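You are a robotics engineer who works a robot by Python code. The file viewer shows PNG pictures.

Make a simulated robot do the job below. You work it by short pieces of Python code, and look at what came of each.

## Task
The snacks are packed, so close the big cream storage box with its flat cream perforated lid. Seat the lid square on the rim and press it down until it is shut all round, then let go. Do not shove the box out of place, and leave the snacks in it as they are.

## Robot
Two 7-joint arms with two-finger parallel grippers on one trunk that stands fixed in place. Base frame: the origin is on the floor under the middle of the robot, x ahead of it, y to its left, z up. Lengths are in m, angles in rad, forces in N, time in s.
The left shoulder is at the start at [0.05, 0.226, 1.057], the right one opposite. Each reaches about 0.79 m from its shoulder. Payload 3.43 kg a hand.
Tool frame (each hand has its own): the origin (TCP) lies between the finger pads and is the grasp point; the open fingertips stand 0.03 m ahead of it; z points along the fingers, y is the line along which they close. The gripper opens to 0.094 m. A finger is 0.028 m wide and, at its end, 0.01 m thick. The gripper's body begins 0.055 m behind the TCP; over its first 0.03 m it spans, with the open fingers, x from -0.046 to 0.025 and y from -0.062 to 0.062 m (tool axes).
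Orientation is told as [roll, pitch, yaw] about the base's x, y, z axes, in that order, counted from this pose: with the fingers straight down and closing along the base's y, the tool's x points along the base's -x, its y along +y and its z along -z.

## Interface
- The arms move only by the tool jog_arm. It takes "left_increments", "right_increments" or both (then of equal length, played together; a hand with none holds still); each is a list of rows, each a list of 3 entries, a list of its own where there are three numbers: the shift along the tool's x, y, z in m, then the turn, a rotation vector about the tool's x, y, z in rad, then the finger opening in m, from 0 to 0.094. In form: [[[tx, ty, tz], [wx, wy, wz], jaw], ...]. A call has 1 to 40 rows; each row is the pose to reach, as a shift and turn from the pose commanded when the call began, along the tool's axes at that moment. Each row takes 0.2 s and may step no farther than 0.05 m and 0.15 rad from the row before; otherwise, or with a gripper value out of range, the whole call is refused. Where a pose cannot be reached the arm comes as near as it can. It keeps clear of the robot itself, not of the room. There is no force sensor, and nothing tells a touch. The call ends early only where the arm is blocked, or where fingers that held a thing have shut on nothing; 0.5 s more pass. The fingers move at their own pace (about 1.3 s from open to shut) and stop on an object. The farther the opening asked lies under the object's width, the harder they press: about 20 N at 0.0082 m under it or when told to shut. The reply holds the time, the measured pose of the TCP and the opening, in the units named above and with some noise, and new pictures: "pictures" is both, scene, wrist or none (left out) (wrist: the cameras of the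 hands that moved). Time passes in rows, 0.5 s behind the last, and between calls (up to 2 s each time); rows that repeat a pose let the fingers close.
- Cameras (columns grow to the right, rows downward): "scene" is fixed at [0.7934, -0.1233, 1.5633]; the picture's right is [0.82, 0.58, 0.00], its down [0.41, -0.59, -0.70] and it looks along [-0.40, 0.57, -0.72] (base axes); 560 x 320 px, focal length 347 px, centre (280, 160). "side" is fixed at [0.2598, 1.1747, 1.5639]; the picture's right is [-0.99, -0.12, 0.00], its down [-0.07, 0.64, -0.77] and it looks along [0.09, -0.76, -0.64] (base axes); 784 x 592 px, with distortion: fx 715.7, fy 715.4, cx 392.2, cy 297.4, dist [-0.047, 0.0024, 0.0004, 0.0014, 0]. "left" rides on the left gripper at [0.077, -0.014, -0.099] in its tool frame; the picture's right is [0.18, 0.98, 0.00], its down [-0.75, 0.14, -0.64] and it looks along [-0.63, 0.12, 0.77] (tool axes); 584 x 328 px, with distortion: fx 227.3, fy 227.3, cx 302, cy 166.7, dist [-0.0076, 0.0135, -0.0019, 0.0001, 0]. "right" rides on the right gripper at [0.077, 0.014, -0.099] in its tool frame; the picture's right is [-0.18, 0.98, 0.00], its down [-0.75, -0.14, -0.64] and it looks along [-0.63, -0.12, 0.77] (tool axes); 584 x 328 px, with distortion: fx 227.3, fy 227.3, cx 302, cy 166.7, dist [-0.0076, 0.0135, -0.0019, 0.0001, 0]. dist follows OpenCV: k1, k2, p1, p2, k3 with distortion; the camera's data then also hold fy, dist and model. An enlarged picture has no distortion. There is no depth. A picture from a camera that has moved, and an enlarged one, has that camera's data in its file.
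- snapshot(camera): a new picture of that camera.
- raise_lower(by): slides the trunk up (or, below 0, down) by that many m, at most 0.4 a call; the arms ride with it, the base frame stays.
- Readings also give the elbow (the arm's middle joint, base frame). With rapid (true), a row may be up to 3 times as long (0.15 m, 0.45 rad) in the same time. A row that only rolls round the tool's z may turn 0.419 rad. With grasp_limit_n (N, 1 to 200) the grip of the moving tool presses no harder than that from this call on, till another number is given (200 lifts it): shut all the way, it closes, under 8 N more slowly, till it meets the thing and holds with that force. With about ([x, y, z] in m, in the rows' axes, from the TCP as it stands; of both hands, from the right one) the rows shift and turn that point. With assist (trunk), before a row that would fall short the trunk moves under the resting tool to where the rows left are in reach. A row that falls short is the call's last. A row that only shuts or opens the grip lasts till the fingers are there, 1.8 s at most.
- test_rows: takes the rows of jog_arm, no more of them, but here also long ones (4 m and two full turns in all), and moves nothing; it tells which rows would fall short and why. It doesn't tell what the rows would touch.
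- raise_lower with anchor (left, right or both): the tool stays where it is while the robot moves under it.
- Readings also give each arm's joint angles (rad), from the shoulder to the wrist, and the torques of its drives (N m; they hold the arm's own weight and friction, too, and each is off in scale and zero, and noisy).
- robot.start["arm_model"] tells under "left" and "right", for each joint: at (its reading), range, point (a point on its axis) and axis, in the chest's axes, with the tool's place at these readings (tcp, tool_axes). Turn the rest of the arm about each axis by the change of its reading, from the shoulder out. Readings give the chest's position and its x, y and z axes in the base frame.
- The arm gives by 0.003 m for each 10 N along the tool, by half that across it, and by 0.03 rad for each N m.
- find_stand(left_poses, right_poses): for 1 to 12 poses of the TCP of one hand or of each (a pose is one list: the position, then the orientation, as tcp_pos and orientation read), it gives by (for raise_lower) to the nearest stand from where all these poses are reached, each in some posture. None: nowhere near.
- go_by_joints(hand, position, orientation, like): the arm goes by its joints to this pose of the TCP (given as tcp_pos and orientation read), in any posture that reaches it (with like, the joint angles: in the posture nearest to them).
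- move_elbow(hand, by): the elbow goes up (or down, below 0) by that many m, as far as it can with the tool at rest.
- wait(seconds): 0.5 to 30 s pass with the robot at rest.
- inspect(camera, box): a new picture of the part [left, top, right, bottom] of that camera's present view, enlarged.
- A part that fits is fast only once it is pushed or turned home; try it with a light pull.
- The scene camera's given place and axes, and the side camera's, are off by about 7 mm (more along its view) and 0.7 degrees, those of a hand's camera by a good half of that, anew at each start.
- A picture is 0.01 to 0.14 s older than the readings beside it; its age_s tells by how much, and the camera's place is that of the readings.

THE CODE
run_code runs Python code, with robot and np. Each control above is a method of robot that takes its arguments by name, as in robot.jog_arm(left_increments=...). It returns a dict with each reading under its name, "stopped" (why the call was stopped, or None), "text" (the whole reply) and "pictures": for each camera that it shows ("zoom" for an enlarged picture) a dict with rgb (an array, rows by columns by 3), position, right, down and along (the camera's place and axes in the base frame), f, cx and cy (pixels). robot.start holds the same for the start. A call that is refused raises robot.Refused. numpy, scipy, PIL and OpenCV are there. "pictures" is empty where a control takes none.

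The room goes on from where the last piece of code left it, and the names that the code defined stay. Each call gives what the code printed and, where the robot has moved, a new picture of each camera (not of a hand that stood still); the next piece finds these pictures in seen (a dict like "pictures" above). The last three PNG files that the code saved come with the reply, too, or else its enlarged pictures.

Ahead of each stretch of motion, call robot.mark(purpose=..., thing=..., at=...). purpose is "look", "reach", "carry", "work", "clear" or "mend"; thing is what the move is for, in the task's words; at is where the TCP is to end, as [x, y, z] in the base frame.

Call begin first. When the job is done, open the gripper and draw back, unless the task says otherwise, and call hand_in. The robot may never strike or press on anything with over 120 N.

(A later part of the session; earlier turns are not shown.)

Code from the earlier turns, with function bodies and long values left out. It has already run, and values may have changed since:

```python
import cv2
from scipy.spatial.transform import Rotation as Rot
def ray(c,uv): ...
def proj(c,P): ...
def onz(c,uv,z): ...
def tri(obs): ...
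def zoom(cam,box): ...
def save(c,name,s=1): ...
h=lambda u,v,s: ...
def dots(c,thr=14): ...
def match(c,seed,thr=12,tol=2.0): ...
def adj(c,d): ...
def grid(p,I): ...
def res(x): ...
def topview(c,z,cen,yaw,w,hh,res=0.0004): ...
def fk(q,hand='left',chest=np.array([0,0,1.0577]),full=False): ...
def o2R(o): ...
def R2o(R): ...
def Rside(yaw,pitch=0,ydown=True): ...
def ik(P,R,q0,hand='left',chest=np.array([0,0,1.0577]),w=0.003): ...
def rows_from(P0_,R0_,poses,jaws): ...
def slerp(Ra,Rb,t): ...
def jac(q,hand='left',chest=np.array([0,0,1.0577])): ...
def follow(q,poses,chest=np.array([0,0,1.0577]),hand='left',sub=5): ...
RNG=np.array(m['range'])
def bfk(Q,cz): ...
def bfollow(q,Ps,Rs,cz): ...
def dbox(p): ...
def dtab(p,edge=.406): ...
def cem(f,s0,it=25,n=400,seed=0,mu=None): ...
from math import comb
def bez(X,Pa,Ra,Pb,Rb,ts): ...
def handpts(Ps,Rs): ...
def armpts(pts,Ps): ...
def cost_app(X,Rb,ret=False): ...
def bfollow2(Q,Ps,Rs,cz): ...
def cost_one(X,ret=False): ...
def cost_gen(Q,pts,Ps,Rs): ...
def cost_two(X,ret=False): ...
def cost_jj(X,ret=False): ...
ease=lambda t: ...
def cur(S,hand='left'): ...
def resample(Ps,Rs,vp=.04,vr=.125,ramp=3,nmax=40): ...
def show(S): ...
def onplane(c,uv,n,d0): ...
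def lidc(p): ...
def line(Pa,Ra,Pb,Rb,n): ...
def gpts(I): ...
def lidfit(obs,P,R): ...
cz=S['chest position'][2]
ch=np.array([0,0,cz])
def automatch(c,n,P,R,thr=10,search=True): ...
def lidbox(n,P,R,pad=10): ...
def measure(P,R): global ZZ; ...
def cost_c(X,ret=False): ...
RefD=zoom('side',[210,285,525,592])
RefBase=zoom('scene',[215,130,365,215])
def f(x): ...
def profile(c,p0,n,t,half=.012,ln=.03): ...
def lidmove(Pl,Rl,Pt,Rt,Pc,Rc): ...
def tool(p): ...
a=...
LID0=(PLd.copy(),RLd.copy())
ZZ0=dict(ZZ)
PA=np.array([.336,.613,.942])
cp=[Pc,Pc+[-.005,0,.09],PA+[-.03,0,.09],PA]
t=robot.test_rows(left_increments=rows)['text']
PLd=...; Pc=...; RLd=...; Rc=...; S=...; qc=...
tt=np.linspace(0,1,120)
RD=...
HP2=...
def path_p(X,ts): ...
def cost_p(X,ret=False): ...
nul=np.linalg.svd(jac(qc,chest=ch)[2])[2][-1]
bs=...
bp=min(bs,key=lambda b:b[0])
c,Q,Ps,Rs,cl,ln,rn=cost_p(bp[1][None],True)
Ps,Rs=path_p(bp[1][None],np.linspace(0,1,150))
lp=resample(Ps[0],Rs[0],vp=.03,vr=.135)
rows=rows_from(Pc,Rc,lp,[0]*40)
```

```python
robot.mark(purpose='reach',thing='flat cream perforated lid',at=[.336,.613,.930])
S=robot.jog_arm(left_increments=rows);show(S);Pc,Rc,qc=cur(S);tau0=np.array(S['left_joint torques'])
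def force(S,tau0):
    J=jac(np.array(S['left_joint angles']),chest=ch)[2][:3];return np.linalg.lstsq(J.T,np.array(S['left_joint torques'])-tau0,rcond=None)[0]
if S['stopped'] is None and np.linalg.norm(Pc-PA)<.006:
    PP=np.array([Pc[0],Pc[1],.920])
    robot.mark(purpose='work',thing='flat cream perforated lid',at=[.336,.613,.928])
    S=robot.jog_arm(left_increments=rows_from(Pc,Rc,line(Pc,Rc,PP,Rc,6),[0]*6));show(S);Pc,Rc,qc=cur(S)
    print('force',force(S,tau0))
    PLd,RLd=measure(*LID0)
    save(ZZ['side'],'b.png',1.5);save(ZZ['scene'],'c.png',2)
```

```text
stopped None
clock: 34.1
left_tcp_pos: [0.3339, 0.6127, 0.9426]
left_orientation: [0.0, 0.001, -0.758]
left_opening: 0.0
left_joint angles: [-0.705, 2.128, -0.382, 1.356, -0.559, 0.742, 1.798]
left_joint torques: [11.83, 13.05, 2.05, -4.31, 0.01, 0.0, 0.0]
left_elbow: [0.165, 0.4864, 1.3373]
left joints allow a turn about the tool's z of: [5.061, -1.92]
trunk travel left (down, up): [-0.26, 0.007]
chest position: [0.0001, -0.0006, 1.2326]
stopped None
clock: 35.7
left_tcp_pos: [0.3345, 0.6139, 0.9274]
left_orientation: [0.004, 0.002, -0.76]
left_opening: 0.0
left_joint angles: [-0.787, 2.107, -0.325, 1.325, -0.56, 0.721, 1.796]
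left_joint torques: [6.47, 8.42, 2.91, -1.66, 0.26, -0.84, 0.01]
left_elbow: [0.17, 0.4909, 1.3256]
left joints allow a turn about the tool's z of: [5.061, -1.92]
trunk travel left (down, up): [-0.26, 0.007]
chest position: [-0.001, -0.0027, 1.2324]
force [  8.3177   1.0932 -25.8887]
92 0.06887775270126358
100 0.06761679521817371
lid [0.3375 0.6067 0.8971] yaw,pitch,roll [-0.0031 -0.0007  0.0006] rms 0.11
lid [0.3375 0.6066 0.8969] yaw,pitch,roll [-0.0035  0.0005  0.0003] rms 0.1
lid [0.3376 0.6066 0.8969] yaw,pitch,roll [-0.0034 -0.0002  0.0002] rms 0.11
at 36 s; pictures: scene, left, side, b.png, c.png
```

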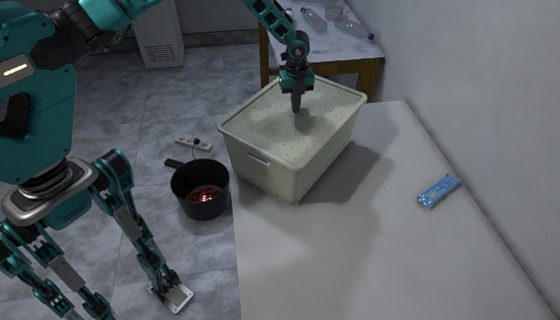

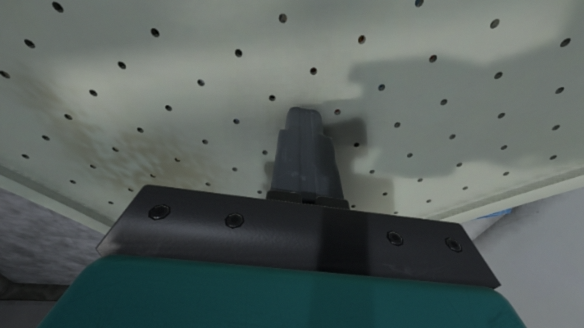

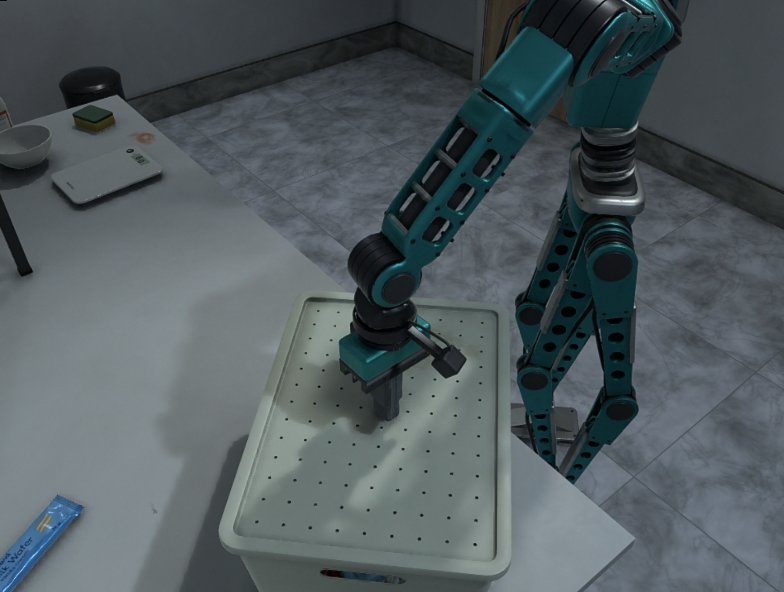

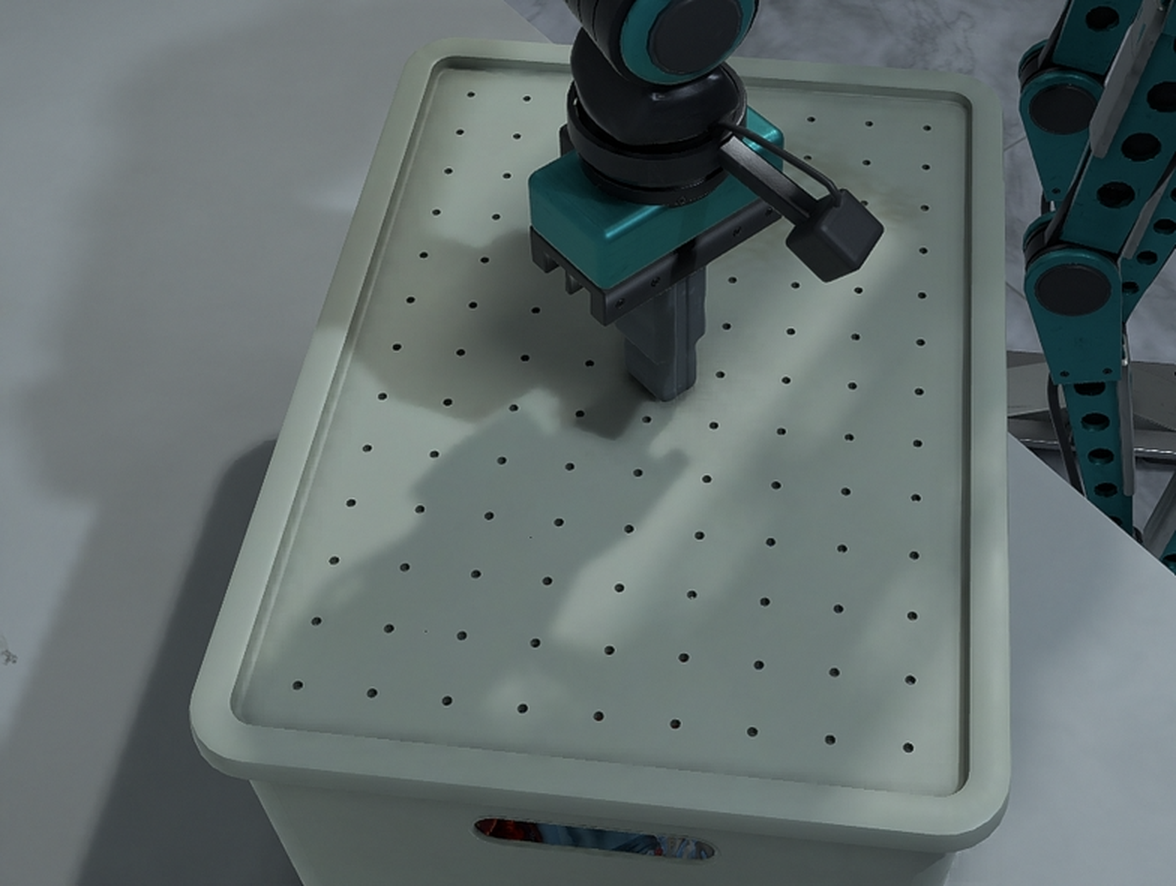

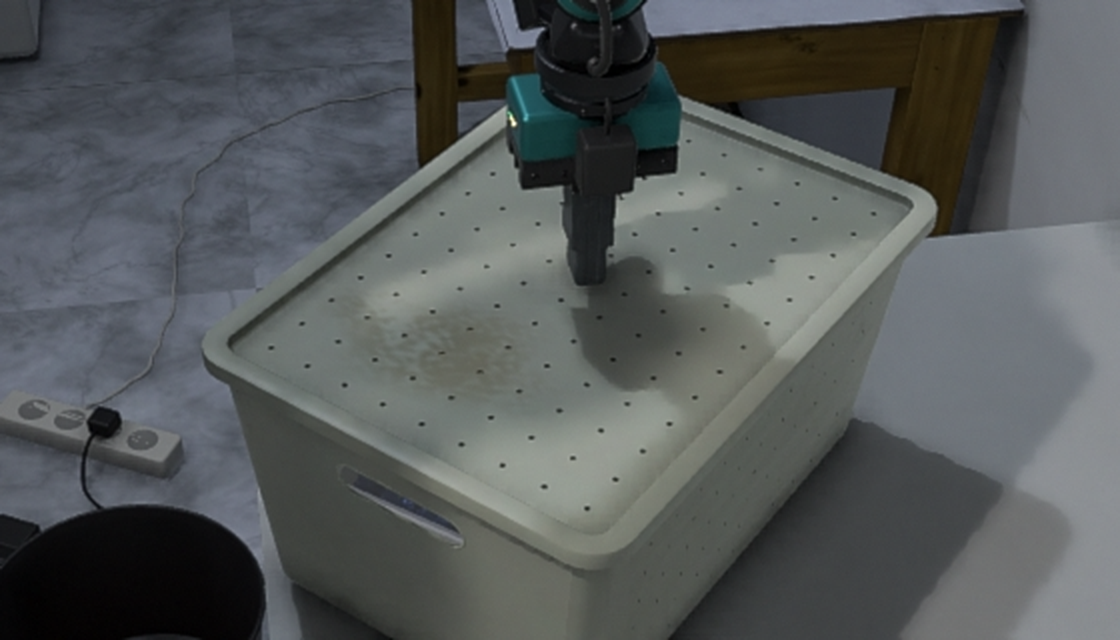

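```python
def shift(c0,c1,box):
    x0,y0,x1,y1=box;g=[cv2.GaussianBlur(cv2.cvtColor(c['rgb'],cv2.COLOR_RGB2GRAY).astype(np.float32),(0,0),.8)[y0:y1,x0:x1] for c in(c0,c1)]
    W=np.eye(2,3,dtype=np.float32);cc,W=cv2.findTransformECC(g[0],g[1],W,cv2.MOTION_TRANSLATION,(3,100,1e-6));return W[:,2].round(2),round(cc,3)
def rel(): print('slot',shift(ZZ0['side'],ZZ['side'],[305,539,490,582]),'lid dots',shift(ZZ0['side'],ZZ['side'],[540,440,630,510]))
rel()
S=robot.jog_arm(left_increments=rows_from(Pc,Rc,line(Pc,Rc,Pc-[0,0,.007],Rc,3),[0]*3));show(S);Pc,Rc,qc=cur(S)
print('force',force(S,tau0))
PLd,RLd=measure(*LID0);rel()
save(ZZ['side'],'b.png',1.5)
```

```text
Traceback (most recent call last):
  File "code34", line 6, in <module>
    rel()
    ~~~^^
  File "code34", line 5, in rel
    def rel(): print('slot',shift(ZZ0['side'],ZZ['side'],[305,539,490,582]),'lid dots',shift(ZZ0['side'],ZZ['side'],[540,440,630,510]))
                                                                                       ~~~~~^^^^^^^^^^^^^^^^^^^^^^^^^^^^^^^^^^^^^^^^^^
  File "code34", line 4, in shift
    W=np.eye(2,3,dtype=np.float32);cc,W=cv2.findTransformECC(g[0],g[1],W,cv2.MOTION_TRANSLATION,(3,100,1e-6));return W[:,2].round(2),round(cc,3)
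                                        ~~~~~~~~~~~~~~~~~~~~^^^^^^^^^^^^^^^^^^^^^^^^^^^^^^^^^^^^^^^^^^^^^^^^^
cv2.error: OpenCV(4.12.0) /io/opencv/modules/video/src/ecc.cpp:589: error: (-7:Iterations do not converge) The algorithm stopped before its convergence. The correlation is going to be minimized. Images may be uncorrelated or non-overlapped in function 'findTransformECC'
at 36 s; pictures: none, as the robot has not moved
```

```python
def rel():
    try: print('slot',shift(ZZ0['side'],ZZ['side'],[305,539,490,582]))
    except Exception as e: print('slot failed')
    D0=automatch(ZZ0['side'],'side',*LID0);D1=automatch(ZZ['side'],'side',*LID0)
    m0={tuple(i):u for i,u in zip(D0[1],D0[2])};m1={tuple(i):u for i,u in zip(D1[1],D1[2])}
    print({(int(k[0]),int(k[1])):(m1[k]-m0[k]).round(2).tolist() for k in((0,0),(8,0),(0,12),(8,12)) if k in m1})
rel()
S=robot.jog_arm(left_increments=rows_from(Pc,Rc,line(Pc,Rc,Pc-[0,0,.007],Rc,3),[0]*3));show(S);Pc,Rc,qc=cur(S)
print('force',force(S,tau0))
PLd,RLd=measure(*LID0);rel()
save(ZZ['side'],'b.png',1.5)
```

```text
slot (array([-0.01,  0.23], dtype=float32), 0.987)
117 0.05056312859151461
92 0.06887775270126358
{(0, 0): [-0.49, 1.16], (8, 0): [0.07, 1.0], (0, 12): [-0.1, 1.18], (8, 12): [-0.03, 1.13]}
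stopped None
clock: 36.4
left_tcp_pos: [0.3345, 0.6138, 0.9274]
left_orientation: [0.007, 0.004, -0.759]
left_opening: 0.0
left_joint angles: [-0.799, 2.107, -0.314, 1.318, -0.56, 0.721, 1.794]
left_joint torques: [1.85, 3.93, 2.97, 0.58, 0.5, -1.53, -0.05]
left_elbow: [0.1718, 0.4899, 1.3231]
left joints allow a turn about the tool's z of: [5.061, -1.92]
trunk travel left (down, up): [-0.26, 0.007]
chest position: [-0.0021, -0.0035, 1.2341]
force [ 14.4654   2.7345 -48.3185]
92 0.07039709404077035
100 0.06708716450954548
lid [0.3376 0.6067 0.8971] yaw,pitch,roll [-0.0032 -0.0007  0.0006] rms 0.12
lid [0.3375 0.6066 0.8968] yaw,pitch,roll [-0.0035  0.0005  0.0003] rms 0.1
lid [0.3376 0.6066 0.8969] yaw,pitch,roll [-0.0034 -0.0002  0.0002] rms 0.11
slot (array([-0.14,  0.16], dtype=float32), 0.987)
117 0.05056312859151461
92 0.07039709404077035
{(0, 0): [-0.51, 1.16], (8, 0): [0.05, 0.99], (0, 12): [-0.12, 1.19], (8, 12): [-0.05, 1.14]}
at 36 s; pictures: scene, side, b.png
```

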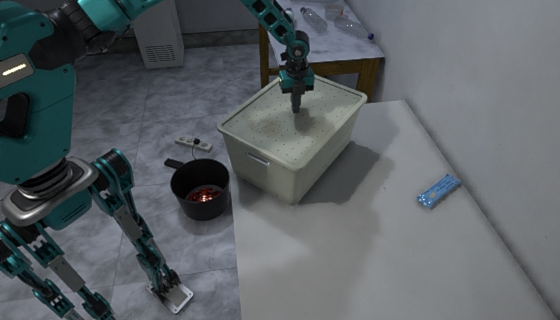

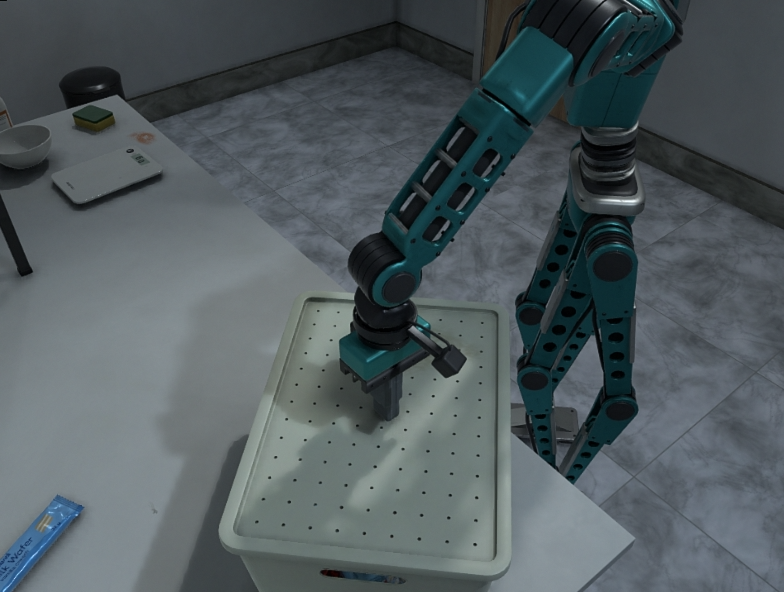

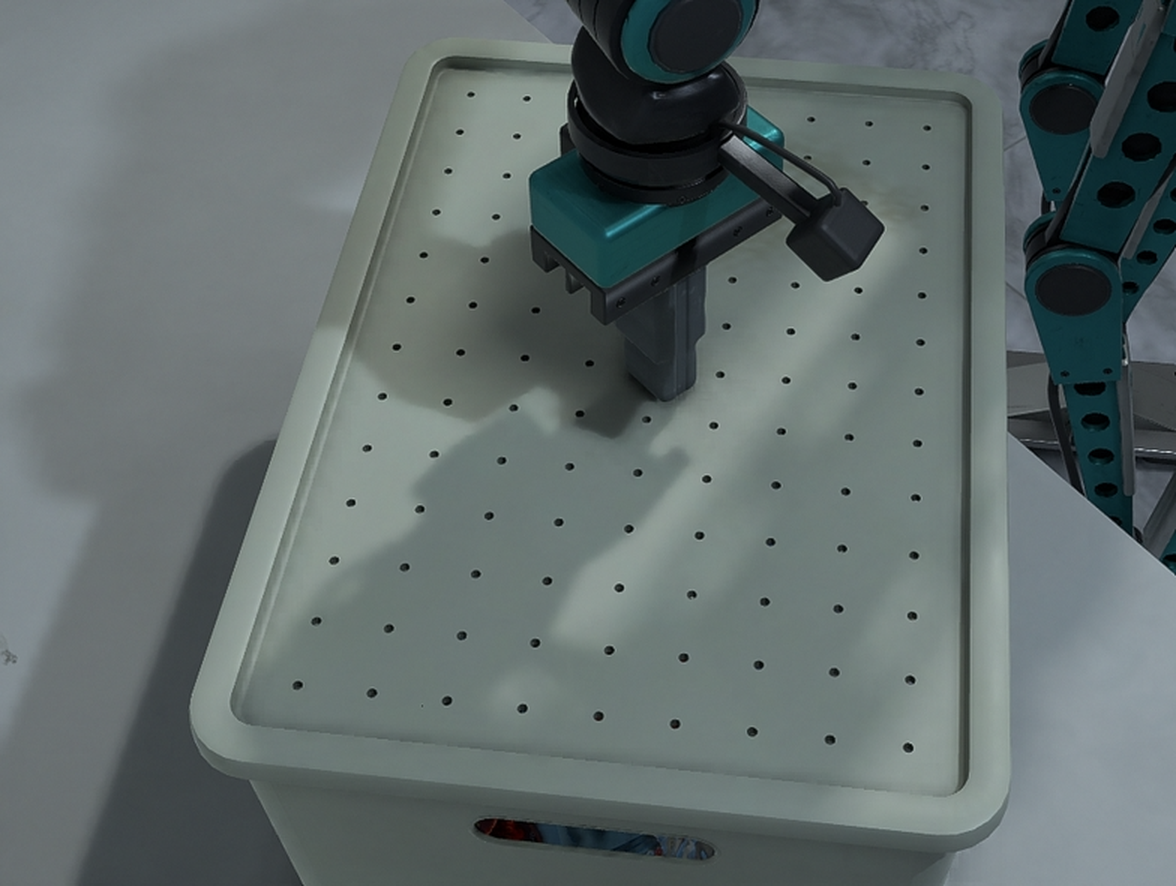

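```python
N=10
lp=[(Pc+np.array([-.02*ease(k/N)**3,-.03*ease(k/N)**3,.14*ease(k/N)]),Rc) for k in range(1,N+1)]
rows=rows_from(Pc,Rc,lp,[0,0,0,.094]+[.094]*6);t=robot.test_rows(left_increments=rows)['text'];print(t,follow(qc,lp,ch)[-1])
if t.startswith('every'):
    robot.mark(purpose='clear',thing='flat cream perforated lid',at=[float(v) for v in lp[-1][0]-[0,0,.014]])
    S=robot.jog_arm(left_increments=rows);show(S);Pc,Rc,qc=cur(S)
    PLd,RLd=measure(*LID0);rel()
    e1=zoom('scene',[215,130,365,215]);e2=zoom('side',[210,285,525,592])
    save(np.vstack([RefBase['rgb'],e1['rgb']]),'a.png',2);save(np.hstack([RefD['rgb'],e2['rgb']]),'b.png');save(ZZ['scene'],'c.png',2)
```

```text
every row is in reach (array([-0.2626,  2.3744, -0.6588,  1.6032, -0.5099,  0.8733,  1.8135]), np.float64(5.066442513719561e-10))
stopped None
clock: 38.7
left_tcp_pos: [0.314, 0.5841, 1.0546]
left_orientation: [0.002, -0.001, -0.757]
left_opening: 0.0938
left_joint angles: [-0.276, 2.339, -0.646, 1.599, -0.538, 0.859, 1.827]
left_joint torques: [8.94, 15.27, 3.34, -5.0, 0.07, 0.07, 0.0]
left_elbow: [0.1229, 0.4512, 1.4217]
left joints allow a turn about the tool's z of: [5.236, -1.571]
trunk travel left (down, up): [-0.26, 0.007]
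chest position: [-0.0012, 0.0008, 1.2331]
113 0.059265241873355745
116 0.05426338218074569
lid [0.3376 0.6066 0.897 ] yaw,pitch,roll [-0.0032 -0.0008  0.0003] rms 0.1
lid [0.3376 0.6066 0.8969] yaw,pitch,roll [-0.0034  0.0005  0.0001] rms 0.07
lid [0.3376 0.6065 0.8969] yaw,pitch,roll [-0.0033 -0.0003  0.0002] rms 0.09
slot (array([-0.14,  0.06], dtype=float32), 0.993)
117 0.05056312859151461
113 0.059265241873355745
{(0, 0): [-0.52, 1.11], (8, 0): [-0.0, 0.95], (0, 12): [-0.19, 1.16], (8, 12): [-0.14, 1.12]}
at 39 s; pictures: scene, left, side, a.png, b.png, c.png
```

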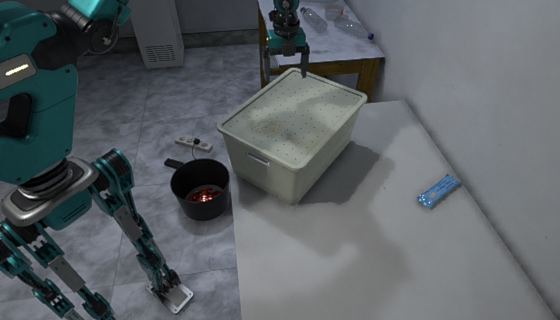

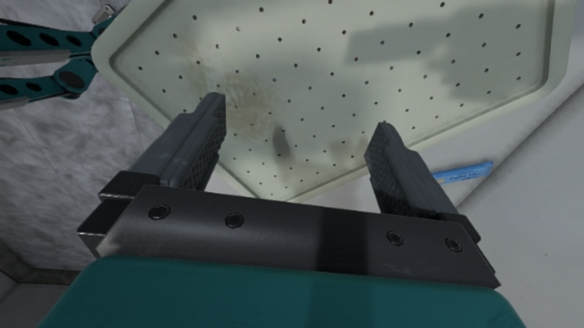

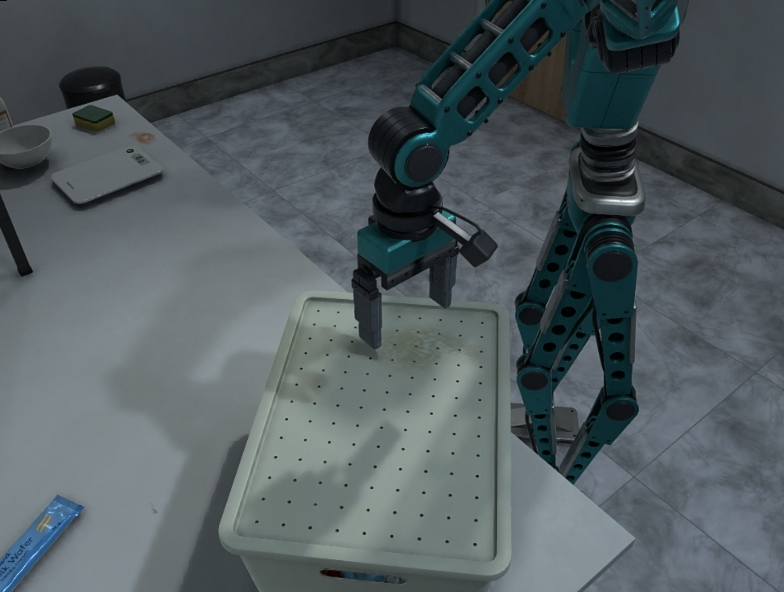

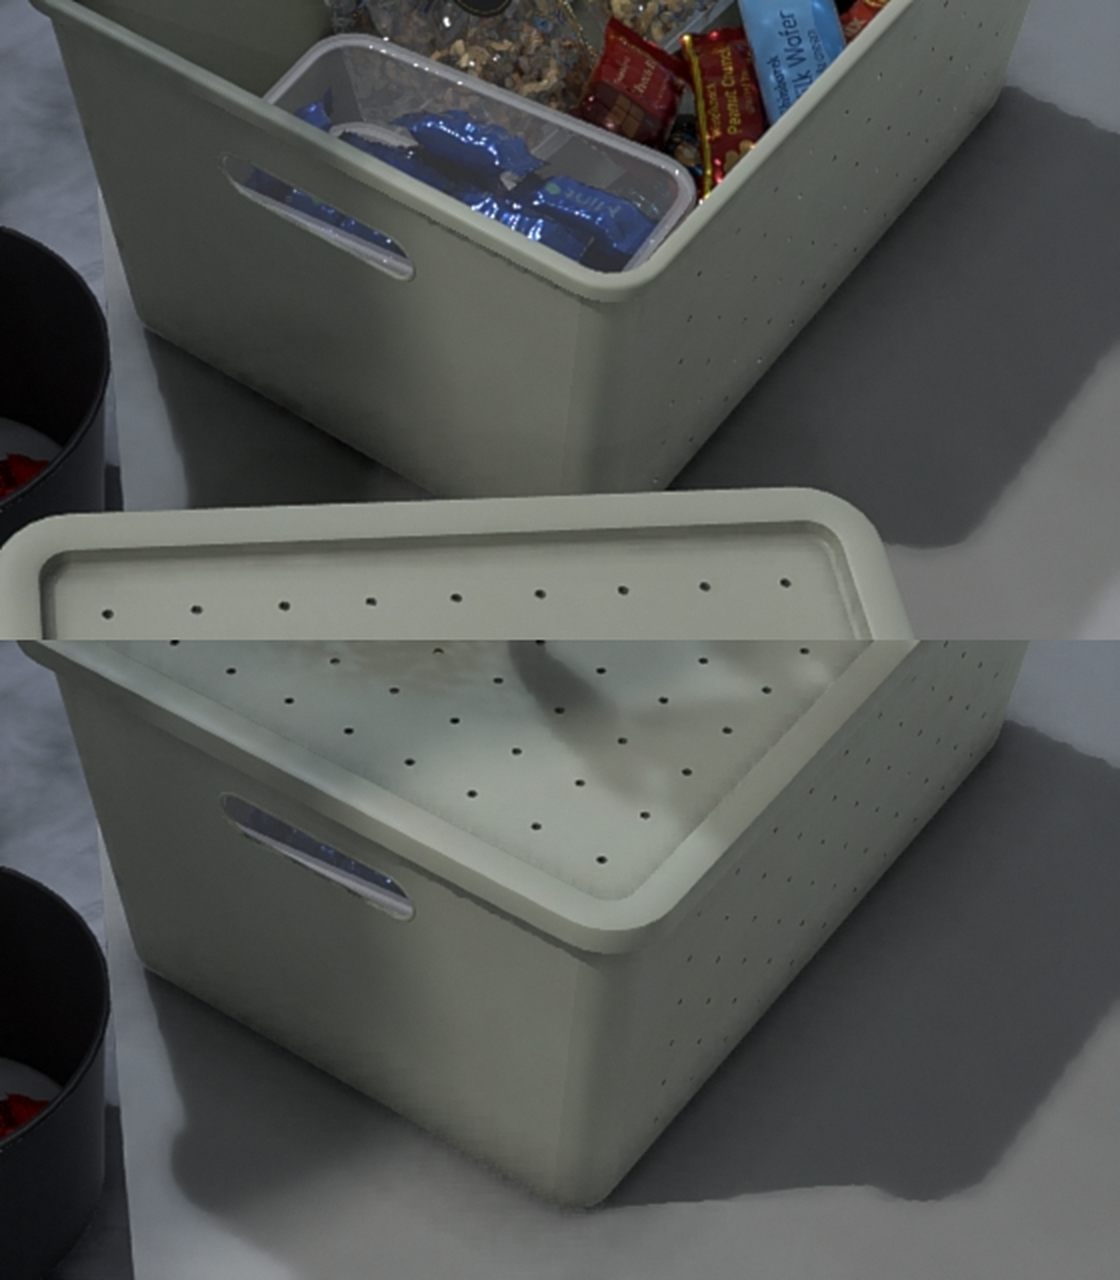

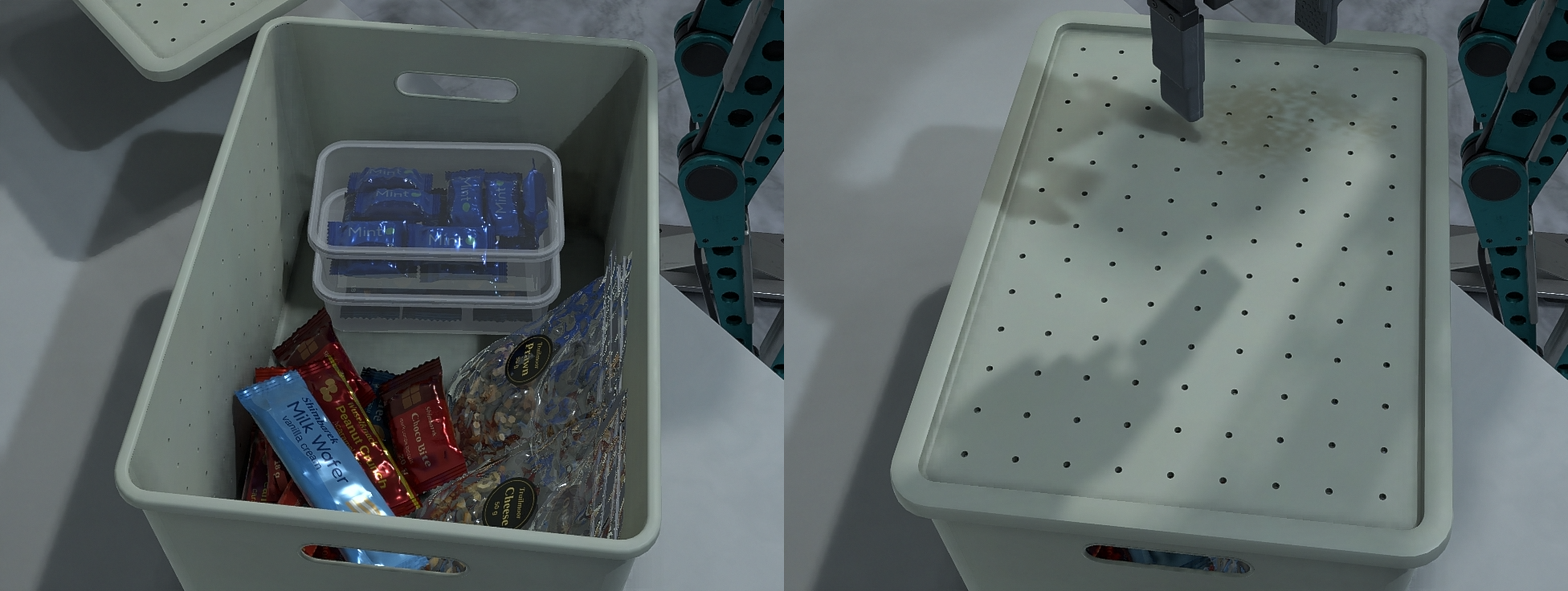

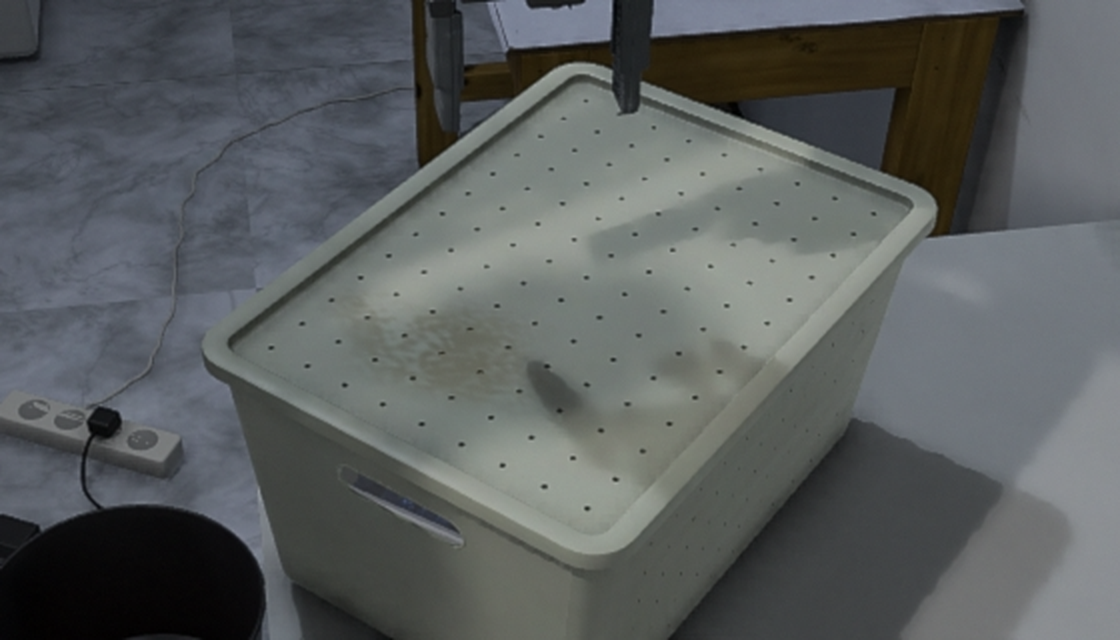

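Request:
hand_in()

```text
Handed in.
```

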